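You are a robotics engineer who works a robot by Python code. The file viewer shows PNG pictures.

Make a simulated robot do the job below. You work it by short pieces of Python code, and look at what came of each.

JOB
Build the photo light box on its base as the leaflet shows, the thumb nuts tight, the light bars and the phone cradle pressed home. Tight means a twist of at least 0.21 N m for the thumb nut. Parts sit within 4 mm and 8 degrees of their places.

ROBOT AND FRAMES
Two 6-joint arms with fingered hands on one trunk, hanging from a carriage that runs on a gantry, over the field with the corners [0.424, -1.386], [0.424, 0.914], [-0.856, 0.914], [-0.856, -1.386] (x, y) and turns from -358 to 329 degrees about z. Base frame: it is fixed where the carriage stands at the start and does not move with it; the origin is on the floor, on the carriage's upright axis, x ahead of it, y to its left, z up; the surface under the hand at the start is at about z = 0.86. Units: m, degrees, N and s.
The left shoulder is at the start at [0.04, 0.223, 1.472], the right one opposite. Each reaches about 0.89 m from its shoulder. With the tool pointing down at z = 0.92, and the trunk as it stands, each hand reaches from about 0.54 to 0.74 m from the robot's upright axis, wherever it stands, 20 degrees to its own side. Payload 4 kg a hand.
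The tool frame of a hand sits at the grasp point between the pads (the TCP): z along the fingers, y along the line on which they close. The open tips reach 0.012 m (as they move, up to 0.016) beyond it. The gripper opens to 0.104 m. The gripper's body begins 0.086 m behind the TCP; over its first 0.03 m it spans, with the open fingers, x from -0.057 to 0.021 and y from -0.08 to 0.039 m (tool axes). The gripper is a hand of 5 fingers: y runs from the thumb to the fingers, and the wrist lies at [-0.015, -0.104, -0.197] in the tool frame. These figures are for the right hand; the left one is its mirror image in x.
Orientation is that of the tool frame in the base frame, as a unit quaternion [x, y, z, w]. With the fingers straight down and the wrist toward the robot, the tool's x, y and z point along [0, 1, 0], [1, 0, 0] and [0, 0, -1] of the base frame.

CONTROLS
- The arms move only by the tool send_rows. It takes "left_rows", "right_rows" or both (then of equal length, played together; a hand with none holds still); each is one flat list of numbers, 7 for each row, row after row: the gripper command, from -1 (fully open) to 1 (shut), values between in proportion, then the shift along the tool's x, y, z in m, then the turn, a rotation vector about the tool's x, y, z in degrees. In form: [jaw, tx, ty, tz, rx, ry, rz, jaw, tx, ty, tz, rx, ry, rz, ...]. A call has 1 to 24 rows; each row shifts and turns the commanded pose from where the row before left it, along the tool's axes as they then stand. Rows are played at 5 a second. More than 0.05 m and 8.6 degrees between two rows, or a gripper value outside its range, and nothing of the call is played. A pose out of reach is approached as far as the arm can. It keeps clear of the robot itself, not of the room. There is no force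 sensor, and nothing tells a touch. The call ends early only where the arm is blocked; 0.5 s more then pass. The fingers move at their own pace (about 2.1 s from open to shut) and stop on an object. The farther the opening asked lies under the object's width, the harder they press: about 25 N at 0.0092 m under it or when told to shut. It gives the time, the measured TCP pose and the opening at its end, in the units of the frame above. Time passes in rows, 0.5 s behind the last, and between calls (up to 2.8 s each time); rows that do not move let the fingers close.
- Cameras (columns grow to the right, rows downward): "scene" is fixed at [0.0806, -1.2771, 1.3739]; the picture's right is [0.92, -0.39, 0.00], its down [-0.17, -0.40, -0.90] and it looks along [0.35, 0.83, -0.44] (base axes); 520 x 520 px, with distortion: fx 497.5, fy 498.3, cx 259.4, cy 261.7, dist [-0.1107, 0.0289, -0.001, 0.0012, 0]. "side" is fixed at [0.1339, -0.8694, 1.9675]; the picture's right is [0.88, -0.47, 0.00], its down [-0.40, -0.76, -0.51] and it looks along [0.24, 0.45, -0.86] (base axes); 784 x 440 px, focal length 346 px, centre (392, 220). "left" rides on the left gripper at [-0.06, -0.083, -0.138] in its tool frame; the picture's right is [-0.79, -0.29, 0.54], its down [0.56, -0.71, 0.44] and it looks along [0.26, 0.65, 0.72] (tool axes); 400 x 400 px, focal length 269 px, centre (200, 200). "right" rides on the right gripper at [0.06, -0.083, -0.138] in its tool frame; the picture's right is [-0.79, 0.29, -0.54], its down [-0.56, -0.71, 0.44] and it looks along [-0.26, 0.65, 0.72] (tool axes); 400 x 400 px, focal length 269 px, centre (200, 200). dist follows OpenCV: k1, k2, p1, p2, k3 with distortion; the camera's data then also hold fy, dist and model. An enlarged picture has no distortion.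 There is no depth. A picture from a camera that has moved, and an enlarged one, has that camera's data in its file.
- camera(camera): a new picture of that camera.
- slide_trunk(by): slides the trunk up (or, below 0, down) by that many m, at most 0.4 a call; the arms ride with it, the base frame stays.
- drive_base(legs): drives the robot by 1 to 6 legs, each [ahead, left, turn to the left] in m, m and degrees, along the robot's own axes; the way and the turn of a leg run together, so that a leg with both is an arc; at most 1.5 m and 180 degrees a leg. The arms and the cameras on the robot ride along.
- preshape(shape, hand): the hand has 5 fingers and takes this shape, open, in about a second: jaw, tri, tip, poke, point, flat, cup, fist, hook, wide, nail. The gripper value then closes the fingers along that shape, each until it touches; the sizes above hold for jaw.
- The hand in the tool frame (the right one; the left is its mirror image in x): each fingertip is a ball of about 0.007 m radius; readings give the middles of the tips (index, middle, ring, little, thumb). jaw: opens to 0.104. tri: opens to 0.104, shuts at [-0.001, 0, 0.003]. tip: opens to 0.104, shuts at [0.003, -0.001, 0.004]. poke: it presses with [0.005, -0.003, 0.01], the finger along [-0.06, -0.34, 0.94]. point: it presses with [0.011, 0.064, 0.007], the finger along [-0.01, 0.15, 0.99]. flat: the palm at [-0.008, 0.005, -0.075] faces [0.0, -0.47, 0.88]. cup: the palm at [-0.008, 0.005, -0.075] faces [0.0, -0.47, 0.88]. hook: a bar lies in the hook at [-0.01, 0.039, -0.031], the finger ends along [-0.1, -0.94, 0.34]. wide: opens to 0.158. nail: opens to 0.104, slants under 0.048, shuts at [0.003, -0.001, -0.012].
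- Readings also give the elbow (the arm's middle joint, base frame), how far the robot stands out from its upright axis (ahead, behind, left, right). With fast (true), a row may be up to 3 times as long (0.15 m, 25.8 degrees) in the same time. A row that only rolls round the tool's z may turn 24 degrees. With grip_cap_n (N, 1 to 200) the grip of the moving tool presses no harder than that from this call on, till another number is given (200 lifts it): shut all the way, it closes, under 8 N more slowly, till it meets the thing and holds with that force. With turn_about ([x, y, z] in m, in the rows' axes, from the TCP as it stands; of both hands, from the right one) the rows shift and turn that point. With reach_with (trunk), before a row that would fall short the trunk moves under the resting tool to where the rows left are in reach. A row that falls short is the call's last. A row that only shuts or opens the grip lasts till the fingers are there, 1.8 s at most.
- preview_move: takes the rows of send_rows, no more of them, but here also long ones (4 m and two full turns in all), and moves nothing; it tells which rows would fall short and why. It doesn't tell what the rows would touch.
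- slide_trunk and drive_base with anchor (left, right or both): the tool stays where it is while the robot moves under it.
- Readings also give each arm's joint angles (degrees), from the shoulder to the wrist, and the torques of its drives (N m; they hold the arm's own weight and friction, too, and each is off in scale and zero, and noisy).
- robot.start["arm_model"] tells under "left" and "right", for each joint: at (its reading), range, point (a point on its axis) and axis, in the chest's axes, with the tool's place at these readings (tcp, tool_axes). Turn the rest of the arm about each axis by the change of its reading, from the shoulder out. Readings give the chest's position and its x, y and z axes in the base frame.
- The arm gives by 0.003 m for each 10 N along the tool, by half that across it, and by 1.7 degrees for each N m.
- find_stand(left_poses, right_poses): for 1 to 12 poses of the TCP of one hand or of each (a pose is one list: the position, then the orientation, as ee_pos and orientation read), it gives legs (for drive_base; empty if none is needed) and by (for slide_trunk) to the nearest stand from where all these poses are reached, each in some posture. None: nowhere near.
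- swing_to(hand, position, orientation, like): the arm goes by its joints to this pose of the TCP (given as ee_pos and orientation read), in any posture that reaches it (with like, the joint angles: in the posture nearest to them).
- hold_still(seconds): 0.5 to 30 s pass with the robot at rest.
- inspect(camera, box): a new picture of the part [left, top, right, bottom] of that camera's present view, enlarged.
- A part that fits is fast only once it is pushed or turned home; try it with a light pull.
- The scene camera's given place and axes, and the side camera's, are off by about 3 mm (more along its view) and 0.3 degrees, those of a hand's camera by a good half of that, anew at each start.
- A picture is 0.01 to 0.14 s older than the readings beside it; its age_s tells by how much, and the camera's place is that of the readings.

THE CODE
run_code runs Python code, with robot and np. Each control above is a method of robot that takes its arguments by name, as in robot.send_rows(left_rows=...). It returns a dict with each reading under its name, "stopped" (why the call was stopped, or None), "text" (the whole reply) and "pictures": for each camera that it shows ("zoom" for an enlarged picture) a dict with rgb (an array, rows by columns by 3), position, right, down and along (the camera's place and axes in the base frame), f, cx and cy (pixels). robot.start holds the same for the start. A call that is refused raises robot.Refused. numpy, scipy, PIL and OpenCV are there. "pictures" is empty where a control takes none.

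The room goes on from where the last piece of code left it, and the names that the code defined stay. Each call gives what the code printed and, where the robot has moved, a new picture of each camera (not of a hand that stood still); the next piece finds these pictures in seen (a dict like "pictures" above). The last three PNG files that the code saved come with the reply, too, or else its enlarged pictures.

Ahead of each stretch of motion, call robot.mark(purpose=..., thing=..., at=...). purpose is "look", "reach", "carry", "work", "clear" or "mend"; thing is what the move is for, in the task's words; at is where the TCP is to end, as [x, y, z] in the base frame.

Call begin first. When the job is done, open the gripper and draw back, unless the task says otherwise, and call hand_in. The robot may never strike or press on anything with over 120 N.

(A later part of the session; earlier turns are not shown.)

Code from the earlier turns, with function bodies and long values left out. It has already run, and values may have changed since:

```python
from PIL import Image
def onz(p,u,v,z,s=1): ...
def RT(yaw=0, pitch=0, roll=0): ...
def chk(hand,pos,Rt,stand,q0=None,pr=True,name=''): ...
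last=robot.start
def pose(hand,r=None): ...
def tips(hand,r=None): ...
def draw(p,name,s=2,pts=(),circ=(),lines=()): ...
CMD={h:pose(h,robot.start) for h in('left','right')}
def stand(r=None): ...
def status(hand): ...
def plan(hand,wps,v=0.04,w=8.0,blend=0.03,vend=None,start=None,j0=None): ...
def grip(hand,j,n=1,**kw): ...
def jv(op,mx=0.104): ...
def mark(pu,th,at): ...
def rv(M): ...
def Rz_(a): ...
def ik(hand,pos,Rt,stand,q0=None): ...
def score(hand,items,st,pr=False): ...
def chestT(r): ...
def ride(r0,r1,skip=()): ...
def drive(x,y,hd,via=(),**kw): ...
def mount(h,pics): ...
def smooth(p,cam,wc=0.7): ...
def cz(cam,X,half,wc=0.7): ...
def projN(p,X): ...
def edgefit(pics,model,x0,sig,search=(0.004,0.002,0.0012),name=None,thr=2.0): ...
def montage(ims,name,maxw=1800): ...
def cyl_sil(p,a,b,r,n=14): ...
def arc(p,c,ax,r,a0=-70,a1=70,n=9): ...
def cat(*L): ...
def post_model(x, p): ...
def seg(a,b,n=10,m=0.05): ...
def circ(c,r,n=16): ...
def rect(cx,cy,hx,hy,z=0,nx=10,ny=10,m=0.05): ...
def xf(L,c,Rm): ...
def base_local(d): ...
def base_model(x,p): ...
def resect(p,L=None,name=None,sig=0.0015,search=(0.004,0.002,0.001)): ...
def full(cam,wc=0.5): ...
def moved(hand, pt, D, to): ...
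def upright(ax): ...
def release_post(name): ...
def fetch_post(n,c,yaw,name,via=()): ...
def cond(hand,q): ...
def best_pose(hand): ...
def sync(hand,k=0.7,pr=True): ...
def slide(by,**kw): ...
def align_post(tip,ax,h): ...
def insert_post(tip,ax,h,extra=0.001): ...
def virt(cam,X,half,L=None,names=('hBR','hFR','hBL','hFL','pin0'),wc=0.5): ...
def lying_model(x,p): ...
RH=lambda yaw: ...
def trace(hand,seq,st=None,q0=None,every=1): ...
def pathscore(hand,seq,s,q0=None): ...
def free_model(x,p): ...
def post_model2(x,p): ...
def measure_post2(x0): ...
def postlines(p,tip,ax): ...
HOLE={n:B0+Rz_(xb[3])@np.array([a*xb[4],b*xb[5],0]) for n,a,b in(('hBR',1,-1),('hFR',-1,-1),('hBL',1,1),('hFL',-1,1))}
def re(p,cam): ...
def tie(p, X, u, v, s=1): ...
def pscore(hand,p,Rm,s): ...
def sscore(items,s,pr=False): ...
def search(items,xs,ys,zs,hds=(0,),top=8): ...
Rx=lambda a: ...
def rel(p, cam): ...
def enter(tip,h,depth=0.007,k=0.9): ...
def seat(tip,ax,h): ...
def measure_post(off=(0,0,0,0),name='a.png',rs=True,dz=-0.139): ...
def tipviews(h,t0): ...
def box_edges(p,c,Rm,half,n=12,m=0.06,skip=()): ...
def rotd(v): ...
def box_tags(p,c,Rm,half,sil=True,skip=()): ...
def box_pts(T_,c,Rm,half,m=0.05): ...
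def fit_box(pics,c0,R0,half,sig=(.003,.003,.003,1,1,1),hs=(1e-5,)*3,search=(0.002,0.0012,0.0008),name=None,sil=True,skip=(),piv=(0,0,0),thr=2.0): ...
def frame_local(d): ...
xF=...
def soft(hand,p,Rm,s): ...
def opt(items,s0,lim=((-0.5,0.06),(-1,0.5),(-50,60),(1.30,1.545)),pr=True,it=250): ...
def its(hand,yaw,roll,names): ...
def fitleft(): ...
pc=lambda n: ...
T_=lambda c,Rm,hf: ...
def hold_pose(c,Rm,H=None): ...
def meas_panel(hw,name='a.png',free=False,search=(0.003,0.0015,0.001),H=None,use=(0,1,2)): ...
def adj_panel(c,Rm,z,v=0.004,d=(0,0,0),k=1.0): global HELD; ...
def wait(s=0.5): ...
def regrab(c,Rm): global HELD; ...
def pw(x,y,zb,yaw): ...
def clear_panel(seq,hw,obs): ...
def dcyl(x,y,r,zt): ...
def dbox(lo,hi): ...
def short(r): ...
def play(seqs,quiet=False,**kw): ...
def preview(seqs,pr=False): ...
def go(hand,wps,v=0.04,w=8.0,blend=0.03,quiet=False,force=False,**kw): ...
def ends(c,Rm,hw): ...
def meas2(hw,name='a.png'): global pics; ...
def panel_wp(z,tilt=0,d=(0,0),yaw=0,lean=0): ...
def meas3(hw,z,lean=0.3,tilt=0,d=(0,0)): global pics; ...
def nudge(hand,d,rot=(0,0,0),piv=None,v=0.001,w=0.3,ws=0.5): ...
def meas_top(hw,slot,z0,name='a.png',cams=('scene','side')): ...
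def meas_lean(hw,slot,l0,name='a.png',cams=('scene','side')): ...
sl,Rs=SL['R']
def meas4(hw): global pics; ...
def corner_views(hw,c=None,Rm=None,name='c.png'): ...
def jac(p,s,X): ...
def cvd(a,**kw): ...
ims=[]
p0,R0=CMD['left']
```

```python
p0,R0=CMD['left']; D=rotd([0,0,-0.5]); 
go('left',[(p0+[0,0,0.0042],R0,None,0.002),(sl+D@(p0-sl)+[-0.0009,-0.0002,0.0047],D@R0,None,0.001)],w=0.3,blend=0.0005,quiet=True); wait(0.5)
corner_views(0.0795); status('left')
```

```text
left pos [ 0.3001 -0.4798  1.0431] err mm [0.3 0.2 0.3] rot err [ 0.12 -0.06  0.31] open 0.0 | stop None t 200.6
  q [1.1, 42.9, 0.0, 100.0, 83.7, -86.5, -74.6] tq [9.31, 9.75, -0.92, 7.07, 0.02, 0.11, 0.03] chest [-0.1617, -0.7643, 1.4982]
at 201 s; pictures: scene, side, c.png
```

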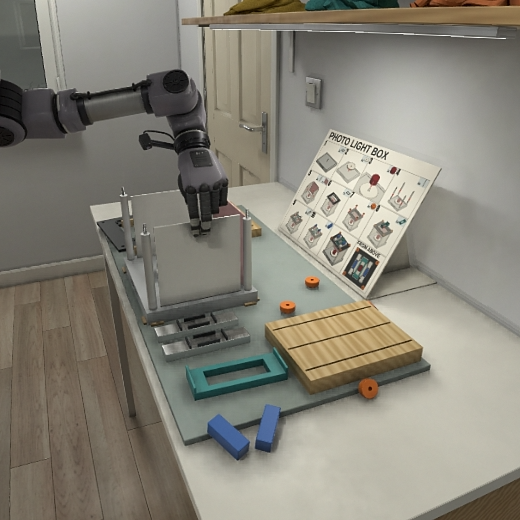

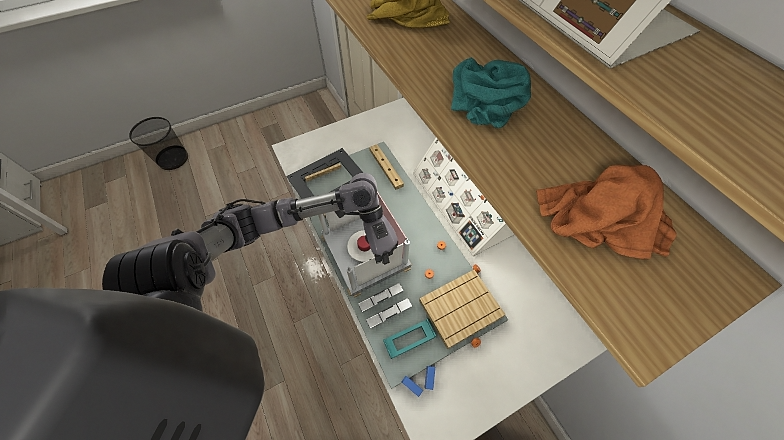

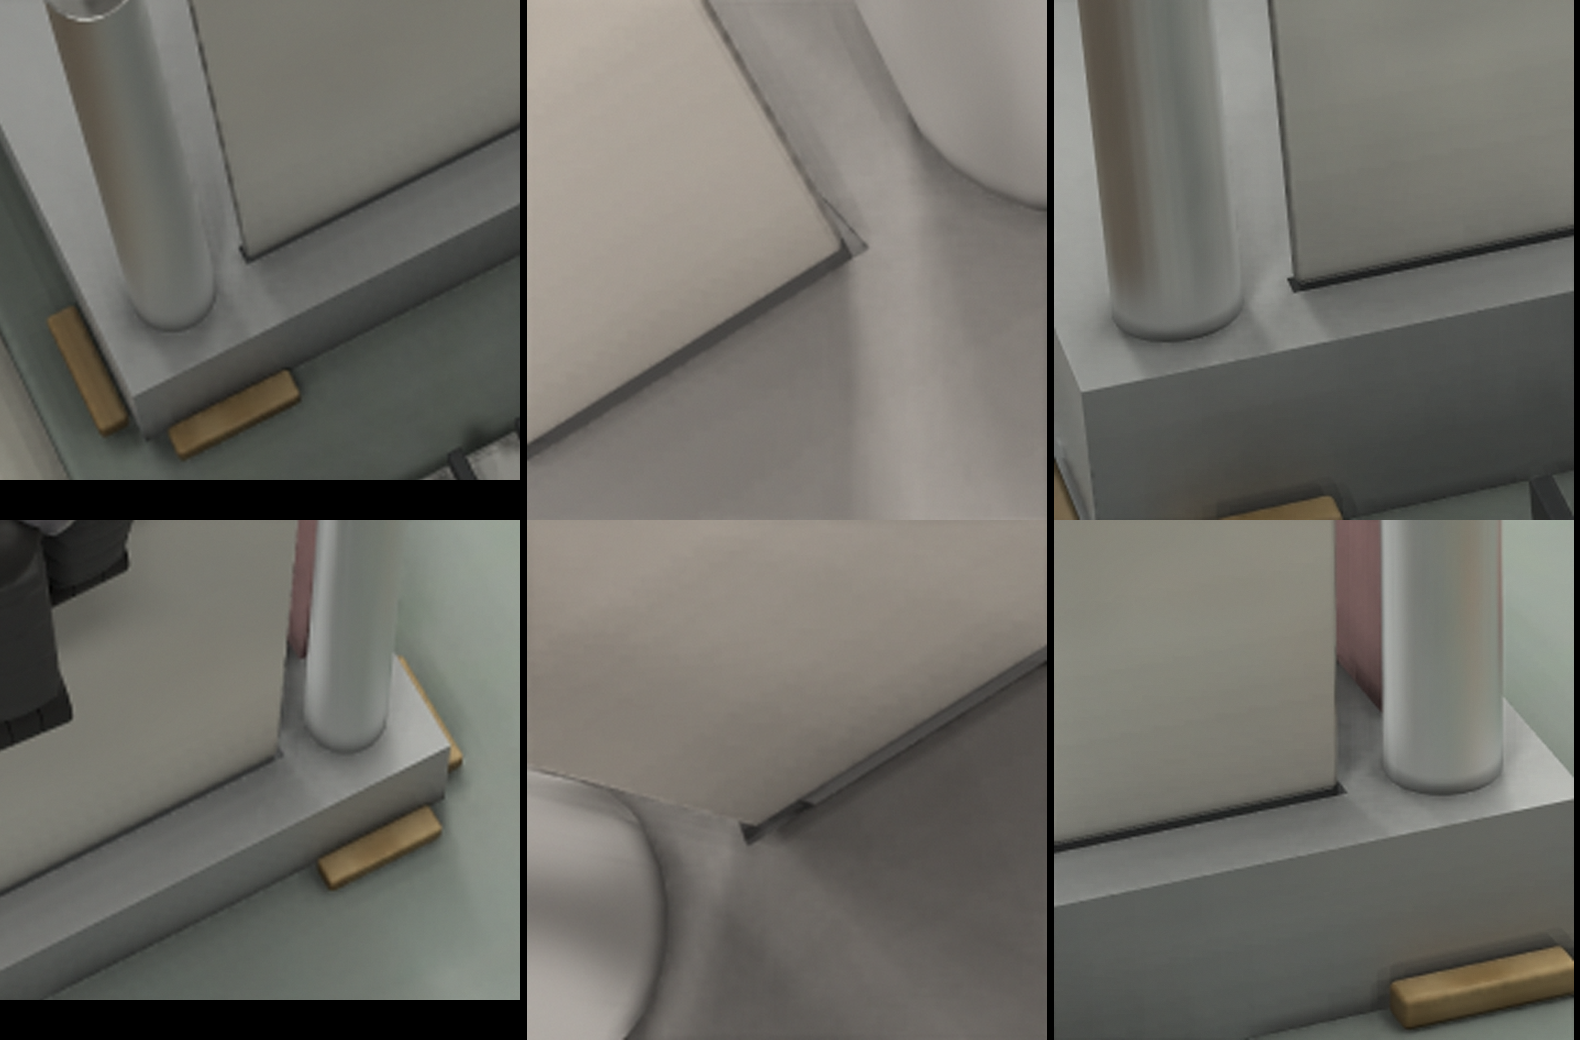

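```python
p0,R0=CMD['left']
go('left',[(p0+[0,0.0001,-0.002],R0,None,0.0008),(p0+[0,0.0001,-0.0045],R0,None,0.0012)],quiet=True)
corner_views(0.0795); status('left')
```

```text
left pos [ 0.3011 -0.4808  1.0377] err mm [ 1.3 -0.9 -0.6] rot err [ 0.12 -0.06  0.31] open 0.0 | stop None t 202.2
  q [1.3, 42.1, 0.0, 99.3, 83.0, -86.7, -75.3] tq [9.26, 9.47, -1.28, 7.2, 0.02, -0.07, 0.07] chest [-0.1616, -0.7643, 1.4982]
at 202 s; pictures: scene, left, side, c.png
```

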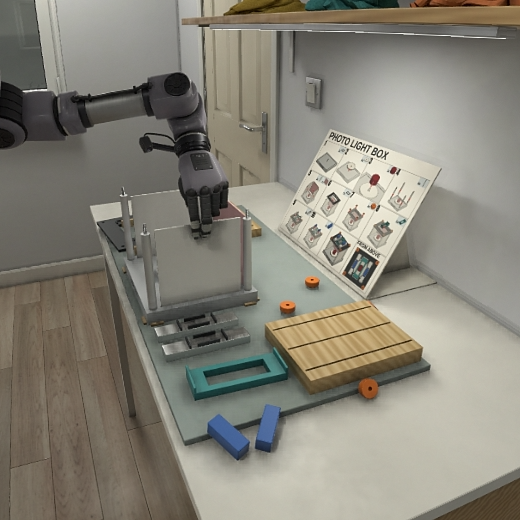

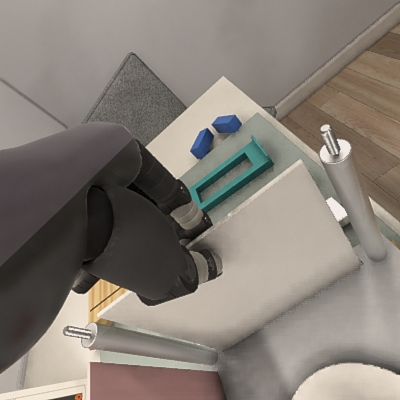

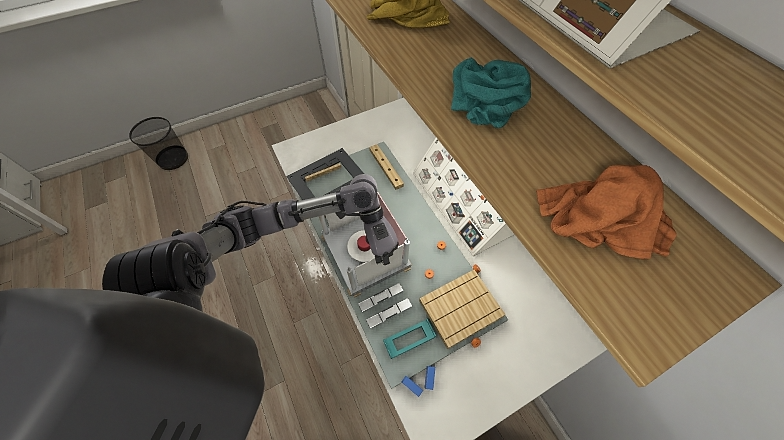

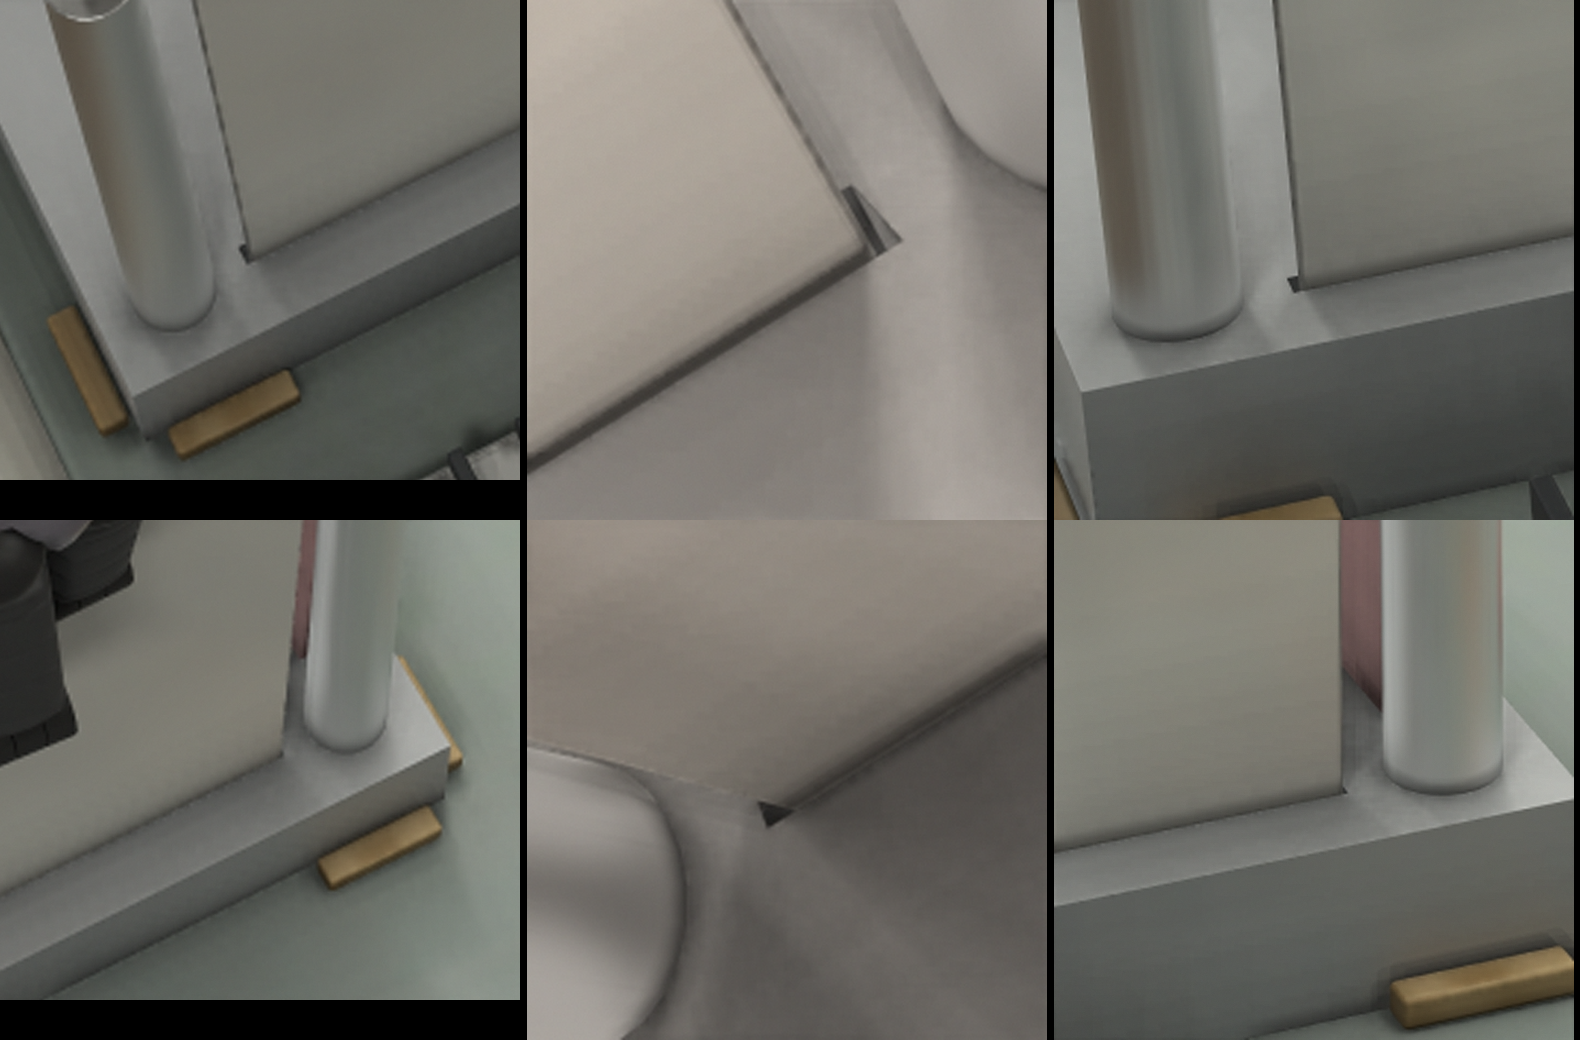

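```python
print(xF)
items=[('left',(0.320,-0.098,0.879),RT(-82.5)),('left',(0.320,-0.098,1.10),RT(-82.5)),('left',(0.36,-0.25,1.11),RT(-40)),('left',(0.385,-0.361,1.10),RT(0)),('left',(0.385,-0.361,1.055),RT(0))]
for s0 in [(-0.17,-0.55,0,1.45),(-0.2,-0.45,-15,1.45),(-0.15,-0.6,15,1.42),stand()]:
    s=opt(items,s0,lim=((-0.5,-0.05),(-1,0.5),(-50,60),(1.30,1.545)))
    for h,p,Rm in items: chk(h,p,Rm,s)
print(stand()); print([round(soft(h,p,Rm,stand()),2) for h,p,Rm in items])
```

```text
[ 0.309  -0.0161  0.8794  0.0274  0.061   7.5306  0.1299  0.1097  0.1149  0.0948  0.0849  0.0549  0.004 ]
0.17 [-0.11 -0.59 -3.14  1.43]
          l e=0.000 mg=  26 [  19   40   54   74  -89 -105] elbow [ 0.07 -0.15  1.19] wr [0.32 0.01 1.08]
          l e=0.000 mg=  25 [  8  68  90 104 -90 -77] elbow [ 0.   -0.05  1.3 ] wr [0.32 0.01 1.3 ]
          l e=0.000 mg=  21 [  1  53 123  64 -74  -9] elbow [-0.01 -0.1   1.22] wr [ 0.29 -0.17  1.31]
          l e=0.000 mg=  17 [ 13  -6 122  -8 -98  -1] elbow [ 0.04 -0.41  1.1 ] wr [ 0.28 -0.35  1.3 ]
          l e=0.000 mg=  17 [  8  -6 119  -7 -90   0] elbow [ 0.01 -0.41  1.09] wr [ 0.28 -0.35  1.25]
0.2 [ -0.29  -0.42 -19.42   1.37]
          l e=0.000 mg=  30 [ 22  41  62  74 -85 -83] elbow [ 0.01 -0.06  1.14] wr [0.32 0.01 1.08]
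          l e=0.000 mg=  21 [ 24  61  88  93 -94 -57] elbow [0.01 0.02 1.22] wr [0.32 0.01 1.3 ]
          l e=0.000 mg=  20 [ 28  32 107  44 -95  -7] elbow [ 0.03 -0.11  1.12] wr [ 0.29 -0.17  1.31]
          l e=0.000 mg=  20 [ 37  -3  94 -15 -95  14] elbow [ 0.03 -0.32  1.11] wr [ 0.28 -0.35  1.3 ]
          l e=0.000 mg=  20 [ 33  -3  92 -15 -89  16] elbow [ 0.01 -0.31  1.09] wr [ 0.28 -0.35  1.25]
0.16 [-0.07 -0.61  0.46  1.44]
          l e=0.000 mg=  24 [  19   39   52   72  -91 -109] elbow [ 0.08 -0.17  1.19] wr [0.32 0.01 1.08]
          l e=0.000 mg=  24 [  7  67  90 103 -91 -80] elbow [ 0.01 -0.07  1.31] wr [0.32 0.01 1.3 ]
          l e=0.000 mg=  19 [ -3  56 125  67 -69 -11] elbow [-0.02 -0.1   1.25] wr [ 0.29 -0.17  1.31]
          l e=0.000 mg=  16 [  8  -7 127  -6 -98  -5] elbow [ 0.04 -0.43  1.1 ] wr [ 0.28 -0.35  1.3 ]
          l e=0.000 mg=  16 [  4  -7 122  -5 -89  -4] elbow [ 0.02 -0.43  1.1 ] wr [ 0.28 -0.35  1.25]
-0.0 [ -0.15  -0.75 -10.36   1.5 ]
          l e=2.626 mg=  -0 [  30   42   20   69 -115 -133] elbow [ 0.06 -0.32  1.27] wr [ 0.28 -0.15  1.11]
          l e=0.876 mg=  -0 [  58   52    8   50 -115 -135] elbow [ 0.13 -0.29  1.37] wr [ 0.34 -0.05  1.3 ]
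          l e=0.000 mg=  45 [-21  82  90 110 -39 -46] elbow [ 0.   -0.2   1.45] wr [ 0.29 -0.17  1.31]
          l e=0.000 mg=  33 [ -9  48 111  30 -63  30] elbow [-0.03 -0.28  1.27] wr [ 0.28 -0.35  1.3 ]
          l e=0.000 mg=  39 [ -8  41 105  27 -59  24] elbow [-0.04 -0.31  1.24] wr [ 0.28 -0.35  1.25]
(-0.1616, -0.7643, np.float64(-10.917771129556403), 1.4982)
[np.float64(-0.06), np.float64(-0.07), np.float64(0.1), np.float64(0.22), np.float64(0.3)]
at 202 s; pictures: none, as the robot has not moved
```

```python
for zc in (1.498,1.45,1.41):
    for s0 in [(-0.17,-0.5,-10,zc),(-0.15,-0.4,-30,zc)]:
        s=opt(items,s0,lim=((-0.5,-0.05),(-1,0.5),(-50,60),(zc,zc)))
        for h,p,Rm in items: chk(h,p,Rm,s)
```

```text
0.14 [ -0.14  -0.52 -10.6    1.5 ]
          l e=0.000 mg=  36 [  14   37   48   75  -79 -107] elbow [ 0.08 -0.13  1.24] wr [0.32 0.01 1.08]
          l e=0.000 mg=  46 [-10  72  95 108 -69 -77] elbow [0.01 0.01 1.39] wr [0.32 0.01 1.3 ]
          l e=0.000 mg=  23 [ -6  43 121  50 -70  -8] elbow [-0.01 -0.08  1.24] wr [ 0.29 -0.17  1.31]
          l e=0.000 mg=  14 [  6  -9 115 -14 -84   6] elbow [-0.   -0.37  1.16] wr [ 0.28 -0.35  1.3 ]
          l e=0.000 mg=  15 [  3  -8 109 -13 -75   8] elbow [-0.02 -0.36  1.16] wr [ 0.28 -0.35  1.25]
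0.22 [ -0.33  -0.08 -47.37   1.5 ]
          l e=0.000 mg=  54 [ 10  31  61  65 -55 -65] elbow [0.05 0.1  1.21] wr [0.32 0.01 1.08]
          l e=0.000 mg=  41 [ -3  57 103  74 -60 -28] elbow [0.09 0.23 1.31] wr [0.32 0.01 1.3 ]
          l e=0.000 mg=  38 [ 23  16  90  12 -77   7] elbow [ 0.04 -0.    1.21] wr [ 0.29 -0.17  1.31]
          l e=0.000 mg=  22 [ 45  -1  49 -29 -70  52] elbow [ 0.03 -0.15  1.28] wr [ 0.28 -0.35  1.3 ]
          l e=0.000 mg=  22 [ 45  -1  41 -31 -62  57] elbow [ 0.04 -0.15  1.28] wr [ 0.28 -0.35  1.25]
0.19 [ -0.32  -0.3  -29.22   1.45]
          l e=0.000 mg=  43 [ 19  35  55  70 -72 -82] elbow [ 0.02 -0.01  1.19] wr [0.32 0.01 1.08]
          l e=0.000 mg=  38 [ 10  59  94  87 -77 -50] elbow [0.02 0.11 1.28] wr [0.32 0.01 1.3 ]
          l e=0.000 mg=  30 [ 23  23 100  28 -85  -5] elbow [ 0.02 -0.08  1.17] wr [ 0.29 -0.17  1.31]
          l e=0.000 mg=  19 [ 35  -4  78 -22 -80  28] elbow [ 0.   -0.25  1.19] wr [ 0.28 -0.35  1.3 ]
          l e=0.000 mg=  19 [ 33  -4  73 -22 -74  30] elbow [-0.01 -0.24  1.18] wr [ 0.28 -0.35  1.25]
-0.05 [ -0.14  -0.4  -30.16   1.45]
          l e=0.000 mg=  31 [-35  62  92 106 -40 -82] elbow [0.1  0.07 1.3 ] wr [0.32 0.01 1.08]
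          l e=2.642 mg=  -0 [-25 105 116 164 -10 -89] elbow [0.23 0.01 1.53] wr [ 0.39 -0.16  1.32]
          l e=2.272 mg=  -5 [-34  90 149  72 -26  12] elbow [0.15 0.06 1.33] wr [ 0.27 -0.24  1.31]
          l e=0.000 mg=  16 [  5  -7 125 -24 -95  19] elbow [ 0.03 -0.29  1.11] wr [ 0.28 -0.35  1.3 ]
          l e=0.000 mg=  17 [  0  -6 121 -23 -86  23] elbow [ 0.01 -0.27  1.11] wr [ 0.28 -0.35  1.25]
0.18 [ -0.2   -0.52 -10.62   1.41]
          l e=0.000 mg=  28 [ 20  40  56  75 -87 -96] elbow [ 0.04 -0.11  1.17] wr [0.32 0.01 1.08]
          l e=0.000 mg=  25 [ 13  65  90 100 -90 -68] elbow [ 0.   -0.01  1.28] wr [0.32 0.01 1.3 ]
          l e=0.000 mg=  27 [ 13  42 117  55 -85  -7] elbow [ 0.01 -0.1   1.17] wr [ 0.29 -0.17  1.31]
          l e=0.000 mg=  18 [ 22  -5 111 -11 -96   6] elbow [ 0.03 -0.37  1.1 ] wr [ 0.28 -0.35  1.3 ]
          l e=0.000 mg=  18 [ 18  -5 108 -11 -89   7] elbow [ 0.01 -0.36  1.09] wr [ 0.28 -0.35  1.25]
-0.04 [ -0.15  -0.4  -29.73   1.41]
          l e=0.000 mg=  25 [-41  73  98 117 -33 -82] elbow [0.12 0.08 1.32] wr [0.32 0.01 1.08]
          l e=2.684 mg=  -2 [-24 110 129 166  -7 -86] elbow [0.23 0.01 1.52] wr [ 0.33 -0.19  1.29]
          l e=1.727 mg=  -4 [-22  84 148  65 -44  22] elbow [0.14 0.04 1.25] wr [ 0.28 -0.24  1.32]
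          l e=0.000 mg=  13 [  11   -7  126  -24 -102   16] elbow [ 0.06 -0.31  1.08] wr [ 0.28 -0.35  1.3 ]
          l e=0.000 mg=  17 [  6  -6 123 -23 -94  20] elbow [ 0.03 -0.29  1.07] wr [ 0.28 -0.35  1.25]
at 202 s; pictures: none, as the robot has not moved
```

```python
seqF=plan('left',[((0.320,-0.098,1.0),RT(-82.5)),((0.320,-0.098,1.105),RT(-82.5)),((0.385,-0.361,1.10),RT(0)),((0.385,-0.361,1.055),RT(0))],start=(np.array((0.320,-0.098,0.879)),RT(-82.5)))
for s in [(-0.25,-0.33,-28,1.498),(-0.22,-0.40,-20,1.498),(-0.28,-0.28,-30,1.498),(-0.22,-0.45,-12,1.498),(-0.29,-0.2,-38,1.498),(-0.25,-0.38,-18,1.498)]:
    print(s,np.round(pathscore('left',seqF,s),2))
    for i in (0,1,4): chk(*items[i],s)
```

```text
(-0.25, -0.33, -28, 1.498) [ 0.13 15.69  0.13]
          l e=0.000 mg=  50 [  5  36  63  76 -65 -84] elbow [ 0.03 -0.    1.22] wr [0.32 0.01 1.08]
          l e=0.000 mg=  40 [-17  76 104 102 -51 -54] elbow [0.05 0.14 1.41] wr [0.32 0.01 1.3 ]
          l e=0.000 mg=  16 [ 18  -7  87 -24 -72  29] elbow [-0.01 -0.25  1.18] wr [ 0.28 -0.35  1.25]
(-0.22, -0.4, -20, 1.498) [ 0.13 12.59  0.18]
          l e=0.000 mg=  43 [ 12  34  56  74 -72 -93] elbow [ 0.04 -0.05  1.22] wr [0.32 0.01 1.08]
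          l e=0.000 mg=  44 [ -7  66 100  97 -67 -61] elbow [0.01 0.09 1.36] wr [0.32 0.01 1.3 ]
          l e=0.000 mg=  13 [ 14 -10  93 -22 -72  20] elbow [-0.02 -0.3   1.18] wr [ 0.28 -0.35  1.25]
(-0.28, -0.28, -30, 1.498) [ 0.15 15.2   0.21]
          l e=0.000 mg=  50 [ 11  32  59  71 -65 -82] elbow [0.03 0.01 1.22] wr [0.32 0.01 1.08]
          l e=0.000 mg=  42 [ -5  62 102  88 -65 -48] elbow [0.03 0.15 1.33] wr [0.32 0.01 1.3 ]
          l e=0.000 mg=  15 [ 25  -8  76 -27 -70  34] elbow [-0.01 -0.23  1.2 ] wr [ 0.28 -0.35  1.25]
(-0.22, -0.45, -12, 1.498) [ 0.1  10.35  0.12]
          l e=0.030 mg=  24 [  34   28   26   63  -76 -111] elbow [ 0.11 -0.13  1.28] wr [0.32 0.01 1.08]
          l e=0.000 mg=  26 [ 13  49  89  83 -89 -68] elbow [-0.   -0.    1.28] wr [0.32 0.01 1.3 ]
          l e=0.000 mg=  11 [ 17 -12  90 -20 -70  12] elbow [-0.03 -0.34  1.18] wr [ 0.28 -0.35  1.25]
(-0.29, -0.2, -38, 1.498) [ 0.17 17.57  0.17]
          l e=0.000 mg=  56 [  4  33  67  71 -59 -72] elbow [0.04 0.07 1.21] wr [0.32 0.01 1.08]
          l e=0.000 mg=  36 [-14  69 108  87 -51 -37] elbow [0.08 0.2  1.37] wr [0.32 0.01 1.3 ]
          l e=0.000 mg=  18 [ 29  -5  69 -29 -70  42] elbow [ 0.01 -0.19  1.21] wr [ 0.28 -0.35  1.25]
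(-0.25, -0.38, -18, 1.498) [ 0.1  10.32  0.18]
          l e=0.000 mg=  41 [ 24  28  43  66 -73 -98] elbow [ 0.05 -0.07  1.23] wr [0.32 0.01 1.08]
          l e=0.000 mg=  32 [ 10  50  94  82 -83 -60] elbow [0.   0.05 1.28] wr [0.32 0.01 1.3 ]
          l e=0.000 mg=  11 [ 21 -12  82 -24 -69  21] elbow [-0.02 -0.3   1.19] wr [ 0.28 -0.35  1.25]
at 202 s; pictures: none, as the robot has not moved
```

```python
p0,R0=CMD['left']
go('left',[(p0+[-0.0003,0.0008,-0.0083],R0)],v=0.0025,quiet=True); status('left')
c,Rm,hf=meas_top(0.0795,'R',0.146)
assert c[2]+hf[2]<1.0455 and abs(pose('left')[0][2]-CMD['left'][0][2])<0.003
p0,R0=CMD['left']
mark('clear','white side panel',p0+[0,0,0.07])
grip('left',jv(0.024),1,quiet=True)
go('left',[(p0+[0,0,0.035],None,None,0.015),((p0[0]+0.02,p0[1]+0.01,1.105),RT(-70),jv(0.07))],v=0.03,quiet=True)
mark('reach','top frame',(0.320,-0.098,0.879))
drive(-0.27,-0.29,-30)
meas_lean(0.0795,'R',0)
```

```text
left pos [ 0.3    -0.4797  1.0303] err mm [ 0.5 -0.6  0.3] rot err [ 0.12 -0.06  0.31] open 0.0 | stop None t 203.4
  q [1.3, 41.6, 0.0, 98.2, 82.5, -86.6, -76.4] tq [8.19, 8.96, -1.05, 7.44, -0.07, 0.12, 0.03] chest [-0.1617, -0.7642, 1.4982]
  edges 110 / 111 inl 95 med mm 0.13
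  edges 107 / 111 inl 80 med mm 0.15
top z [np.float64(1.0453), np.float64(1.0452)] bottom 0.8974 off [-1.  -1.5  1. ] rot [0.56 0.04 0.06]
stand [ -0.2756  -0.2851 -29.472    1.4994] [[0.8706, -0.492, 0.0], [0.492, 0.8706, 0.0001], [0.0, -0.0001, 1.0]] [-0.275, -0.2824, -29.5]
left pos [ 0.2766 -0.1585  1.1052] err mm [ 2.2 -0.1 -1. ] rot err [-0.23 -0.    0.04] open 0.0675 | stop None t 210.0
  q [-4.3, 54.1, 0.0, 113.3, 79.4, -70.9, -42.2] tq [7.65, 10.04, -0.48, 5.6, -0.28, 0.35, 0.0] chest [-0.2756, -0.2851, 1.4994]
right pos [-0.2861 -0.6927  0.9309] err mm [ 0.4 -0.3 -1.1] rot err [ 0.07 -0.04 -0.03] open 0.0494 | stop None t 210.0
  q [-50.3, 15.4, 0.0, 114.8, -18.7, -33.6, 47.6] tq [-5.29, 3.5, 0.17, 7.05, -0.96, 0.47, 0.0] chest [-0.2756, -0.2851, 1.4994]
  edges 92 / 111 inl 79 med mm 0.07
  edges 102 / 111 inl 89 med mm 0.17
top z [np.float64(1.043), np.float64(1.0432)] top off [  0.1   0.  145.8] bottom off [ 0.3  1.9 -1.5] rot [ 0.75 -0.09 -0.21]
at 210 s; pictures: scene, right, left, side, a.png
```

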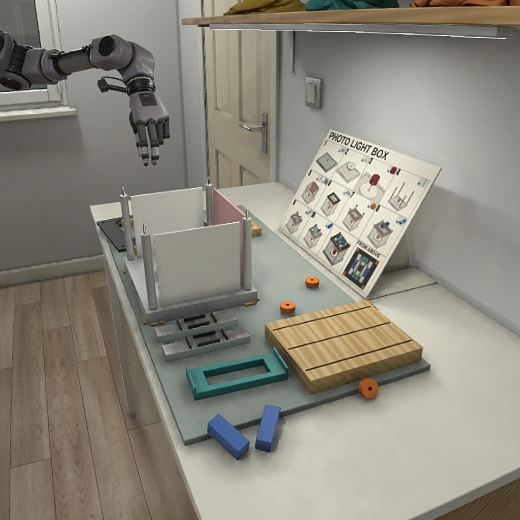

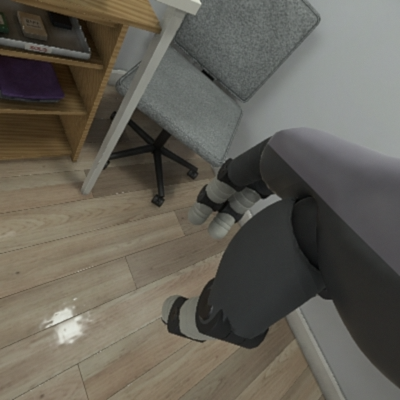

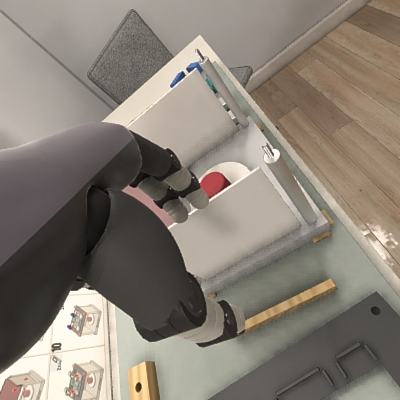

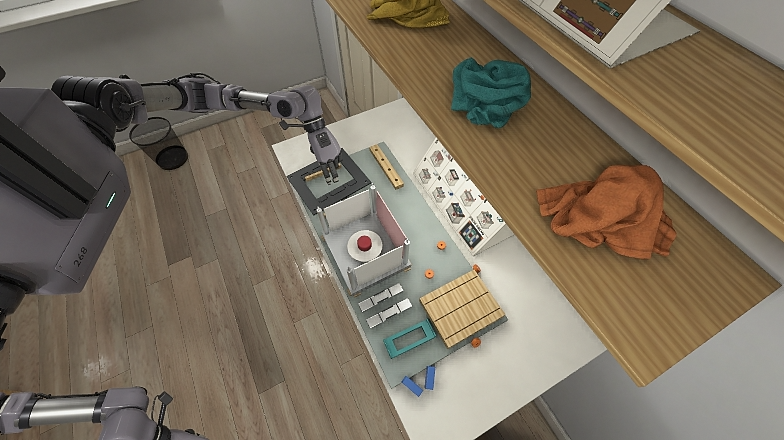

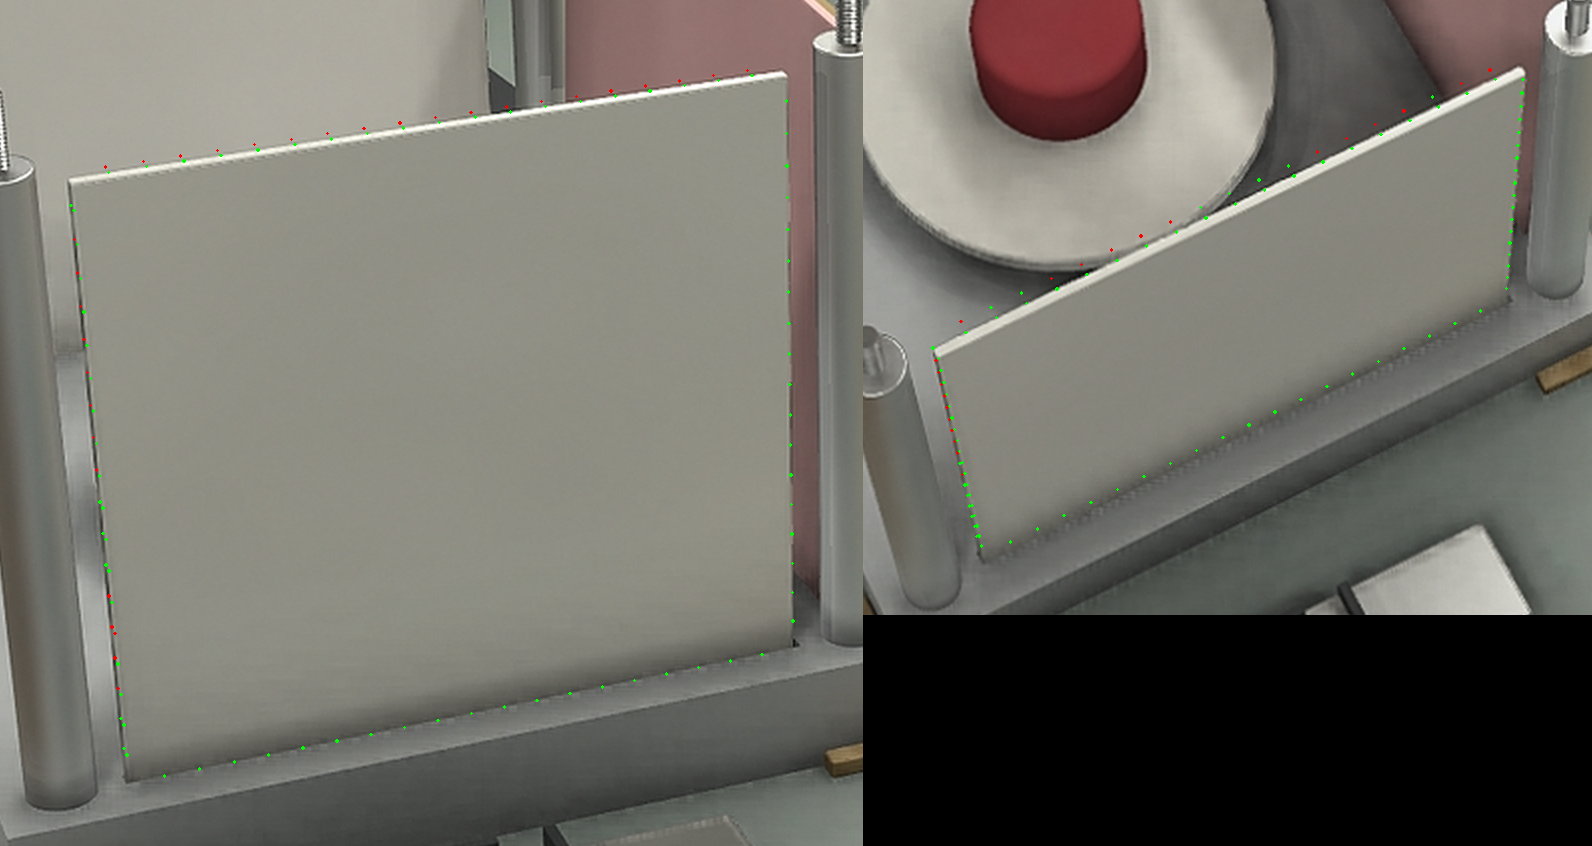

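```python
print(HOLE)
def fit_post(k,cams=('scene','side'),name=None,x0=(0,0)):
    h=np.array([HOLE[k][0],HOLE[k][1],0.8973]); top=h+[0,0,0.15]
    pics=[cz(c,top+[0,0,-0.005],{'scene':22,'side':14,'left':40,'right':40}[c],0.5) for c in cams]
    def model(x,p):
        ax=np.array([x[0],x[1],0.16]); ax/=np.linalg.norm(ax); t=h+[x[0],x[1],0.15+x[2]]
        return cat(cyl_sil(p,t-ax*0.04,t-ax*0.003,x[3],10),cyl_sil(p,t+ax*0.005,t+ax*0.016,0.0029,6),arc(p,t,ax,x[3],-80,80,9),arc(p,t+ax*0.018,ax,0.0026,110,250,5))
    x=edgefit(pics,model,[x0[0],x0[1],0,0.0075],[.003,.003,.0007,.0004],search=(0.003,0.0015,0.0008),name=name)
    print(k,'top offset mm',np.round(x*1e3,2)); return h+[x[0]*1.11,x[1]*1.11,0.168+x[2]]
STUD={}
ims=[]
for k in ('hFL','hBL','hFR','hBR'):
    STUD[k]=fit_post(k,name='t.png'); ims.append(Image.open('t.png').copy())
montage(ims,'a.png',2000); print(STUD)
f=cz('left',np.array([0.30,-0.15,0.88]),150,0.5); 
L=xf(frame_local(xF[6:]),xF[:3],Rz_(xF[5]))
draw(f,'b.png',2.5,pts=L[0][::2])
```

```text
{'hBR': array([ 0.3976, -0.476 ,  0.8973]), 'hFR': array([ 0.2079, -0.4758,  0.8973]), 'hBL': array([ 0.3978, -0.2464,  0.8973]), 'hFL': array([ 0.2081, -0.2462,  0.8973])}
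  edges 45 / 46 inl 33 med mm 0.07
  edges 46 / 46 inl 44 med mm 0.08
hFL top offset mm [-0.03 -0.48 -0.26  7.93]
  edges 45 / 46 inl 35 med mm 0.19
  edges 44 / 46 inl 36 med mm 0.13
hBL top offset mm [ 0.24 -0.43 -0.28  7.93]
  edges 46 / 46 inl 34 med mm 0.18
  edges 46 / 46 inl 40 med mm 0.11
hFR top offset mm [ 0.25 -0.3  -0.54  7.88]
  edges 45 / 46 inl 34 med mm 0.22
  edges 45 / 46 inl 37 med mm 0.17
hBR top offset mm [ 0.39 -0.14 -0.65  7.83]
{'hFL': array([ 0.208 , -0.2467,  1.065 ]), 'hBL': array([ 0.398 , -0.2468,  1.065 ]), 'hFR': array([ 0.2081, -0.4761,  1.0648]), 'hBR': array([ 0.398 , -0.4761,  1.0646])}
at 210 s; pictures: t.png, a.png, b.png
```

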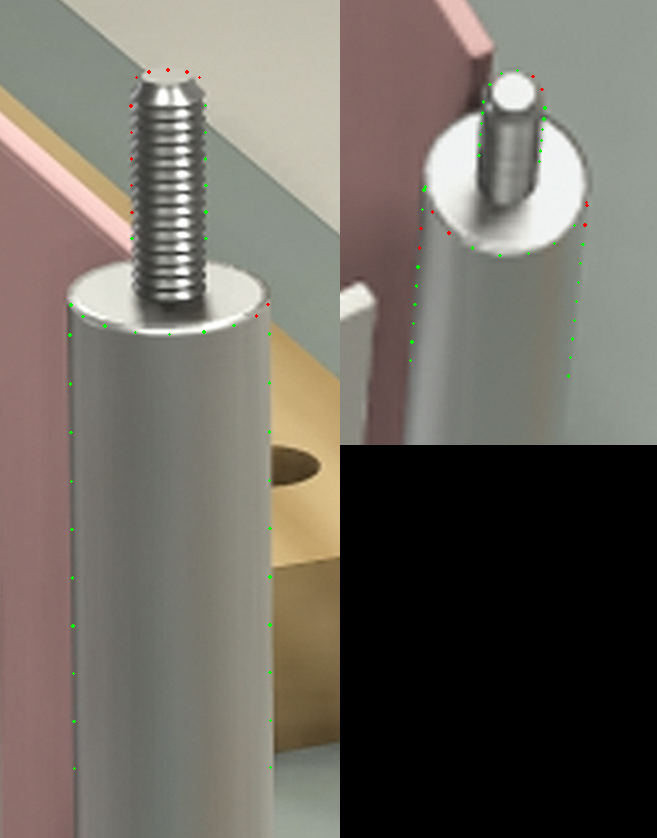

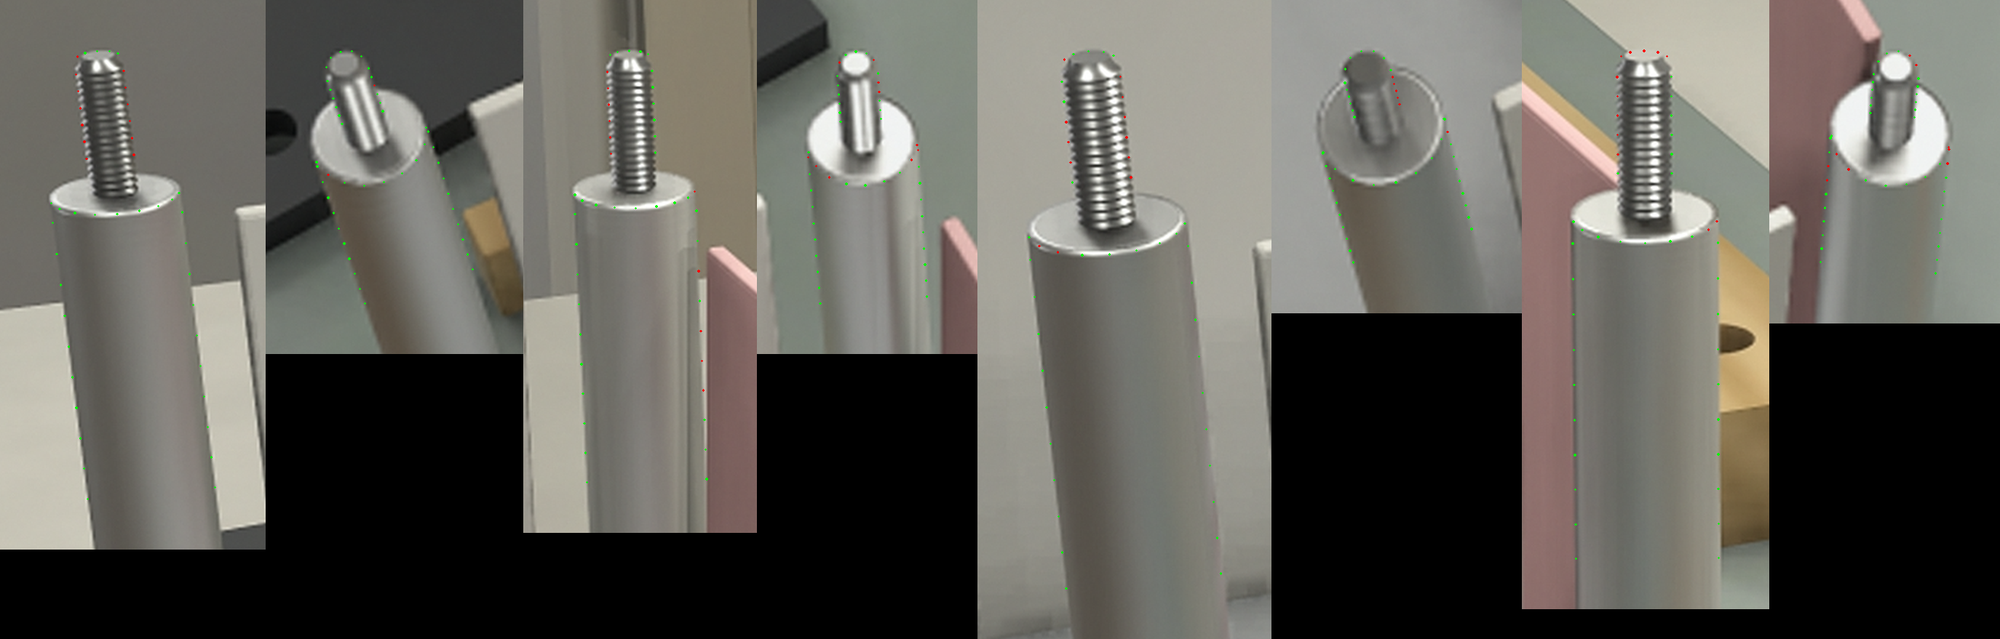

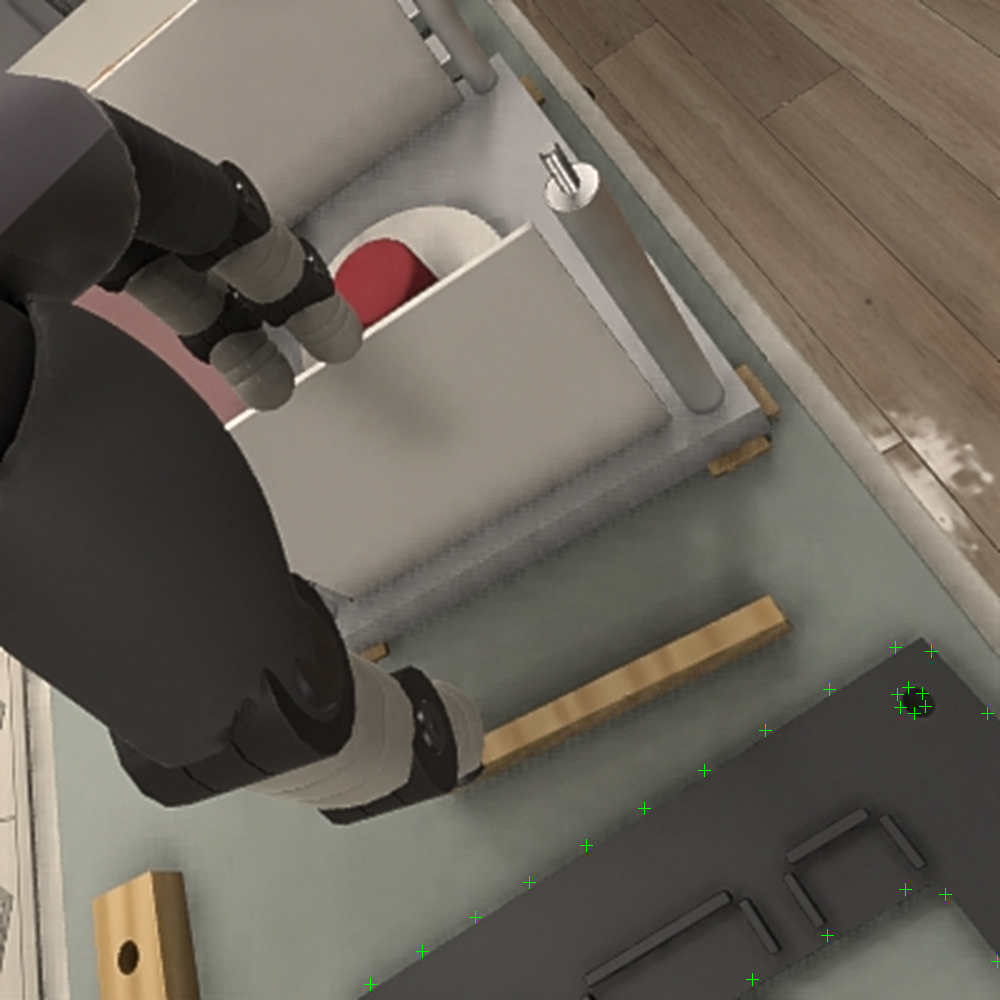

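```python
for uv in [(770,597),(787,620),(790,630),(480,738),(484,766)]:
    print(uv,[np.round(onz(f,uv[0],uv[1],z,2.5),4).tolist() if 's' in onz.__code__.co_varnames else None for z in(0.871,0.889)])
cF=np.array(xF[:3]); RF=Rz_(xF[5])
print([np.round(cF+RF@[a,-0.1097,0],4) for a in(-0.03,0,0.03)])
p=cz('side',np.array([0.30,-0.03,0.88]),40); draw(p,'a.png',2,pts=L[0][::2])
```

```text
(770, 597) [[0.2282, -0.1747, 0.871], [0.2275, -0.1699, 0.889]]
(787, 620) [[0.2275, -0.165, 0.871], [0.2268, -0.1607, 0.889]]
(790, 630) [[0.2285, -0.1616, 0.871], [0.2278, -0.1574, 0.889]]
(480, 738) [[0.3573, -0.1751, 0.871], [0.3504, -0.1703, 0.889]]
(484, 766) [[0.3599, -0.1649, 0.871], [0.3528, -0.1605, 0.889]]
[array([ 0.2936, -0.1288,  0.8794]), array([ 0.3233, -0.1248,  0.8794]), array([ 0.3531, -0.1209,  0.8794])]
at 210 s; pictures: a.png
```

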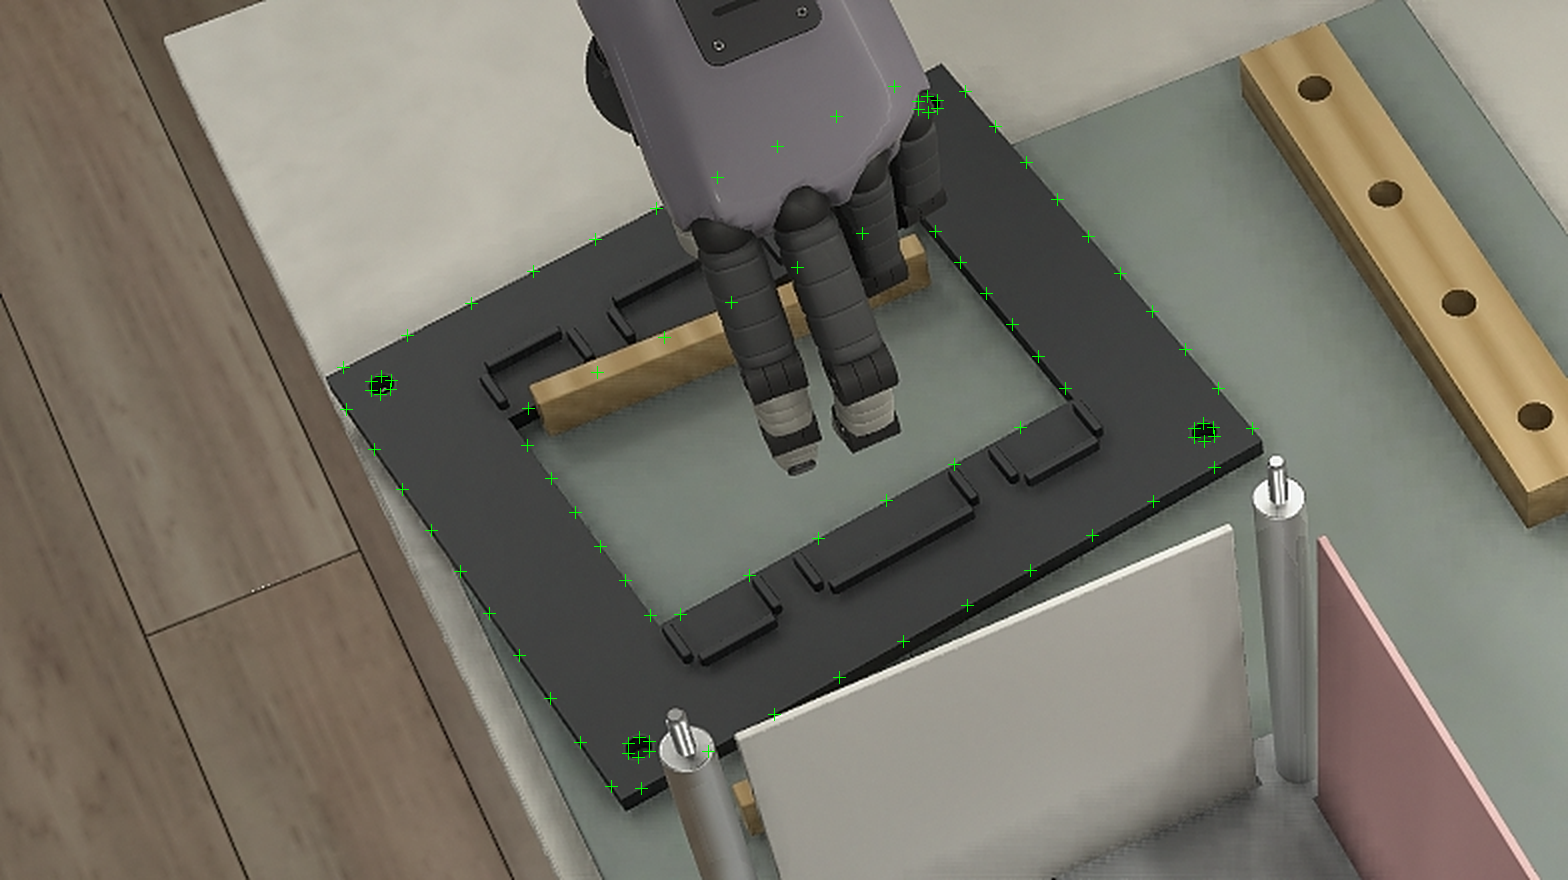

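```python
sync('left',0.5)
gF=cF+RF@[0,-0.0823,0]; RgF=RT(xF[5]-90,-2.5)
go('left',[((gF[0],gF[1],0.98),RgF,jv(0.067)),((gF[0],gF[1],0.897),RgF,None,0.015)],v=0.035,blend=0.04); wait(0.5)
print(tips('left'), last['left_fingertips'])
print('tips in frame coords',np.round((tips('left')-cF)@RF*1e3,1))
f=cz('left',gF,110,0.5)
x=edgefit([f],lambda x,p:xf(frame_local(xF[6:]),cF+x[:3],Rz_(xF[5]+x[3])),np.zeros(4),[.002,.002,.001,.3],name='a.png'); print(x)
```

```text
sync left [[2.2, -0.1, -1.0], [0.3, -1.6, 0.5], [1.3, -0.2, -0.4]] [-0.3   0.09  0.1 ]
verify left rows 11 margin 33.4 err 0.0 min|q6| 66 max step 7 end q [  8.  35.   0.  64.  76. -66. -81.]
left pos [ 0.3199 -0.0998  0.8958] err mm [ 0.2 -2.1 -1.2] rot err [-0.14  0.03 -0.31] open 0.0664 | stop None t 212.7
  q [8.0, 34.6, 0.0, 64.5, 75.5, -65.8, -81.1] tq [9.23, 10.24, -0.98, 7.12, -0.16, -0.02, 0.07] chest [-0.2757, -0.2846, 1.4994]
[[ 0.3166 -0.1419  0.8933]
 [ 0.3346 -0.1386  0.893 ]
 [ 0.3448 -0.0864  0.9508]
 [ 0.3608 -0.0816  0.9571]
 [ 0.3144 -0.0573  0.8908]] [[-0.0088, 0.0413, 0.0044], [0.0095, 0.0403, 0.0047], [0.0263, -0.0076, -0.0553], [0.0427, -0.01, -0.0617], [-0.0001, -0.0429, 0.0032]]
tips in frame coords [[  -9.  -125.8   14. ]
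 [   9.3 -124.9   13.6]
 [  26.4  -74.4   71.4]
 [  42.8  -71.8   77.7]
 [   0.   -41.6   11.4]]
  edges 18 / 176 inl 17 med mm 0.01
[-0.0008  0.0017  0.0015  0.1583]
at 213 s; pictures: scene, left, side, a.png
```

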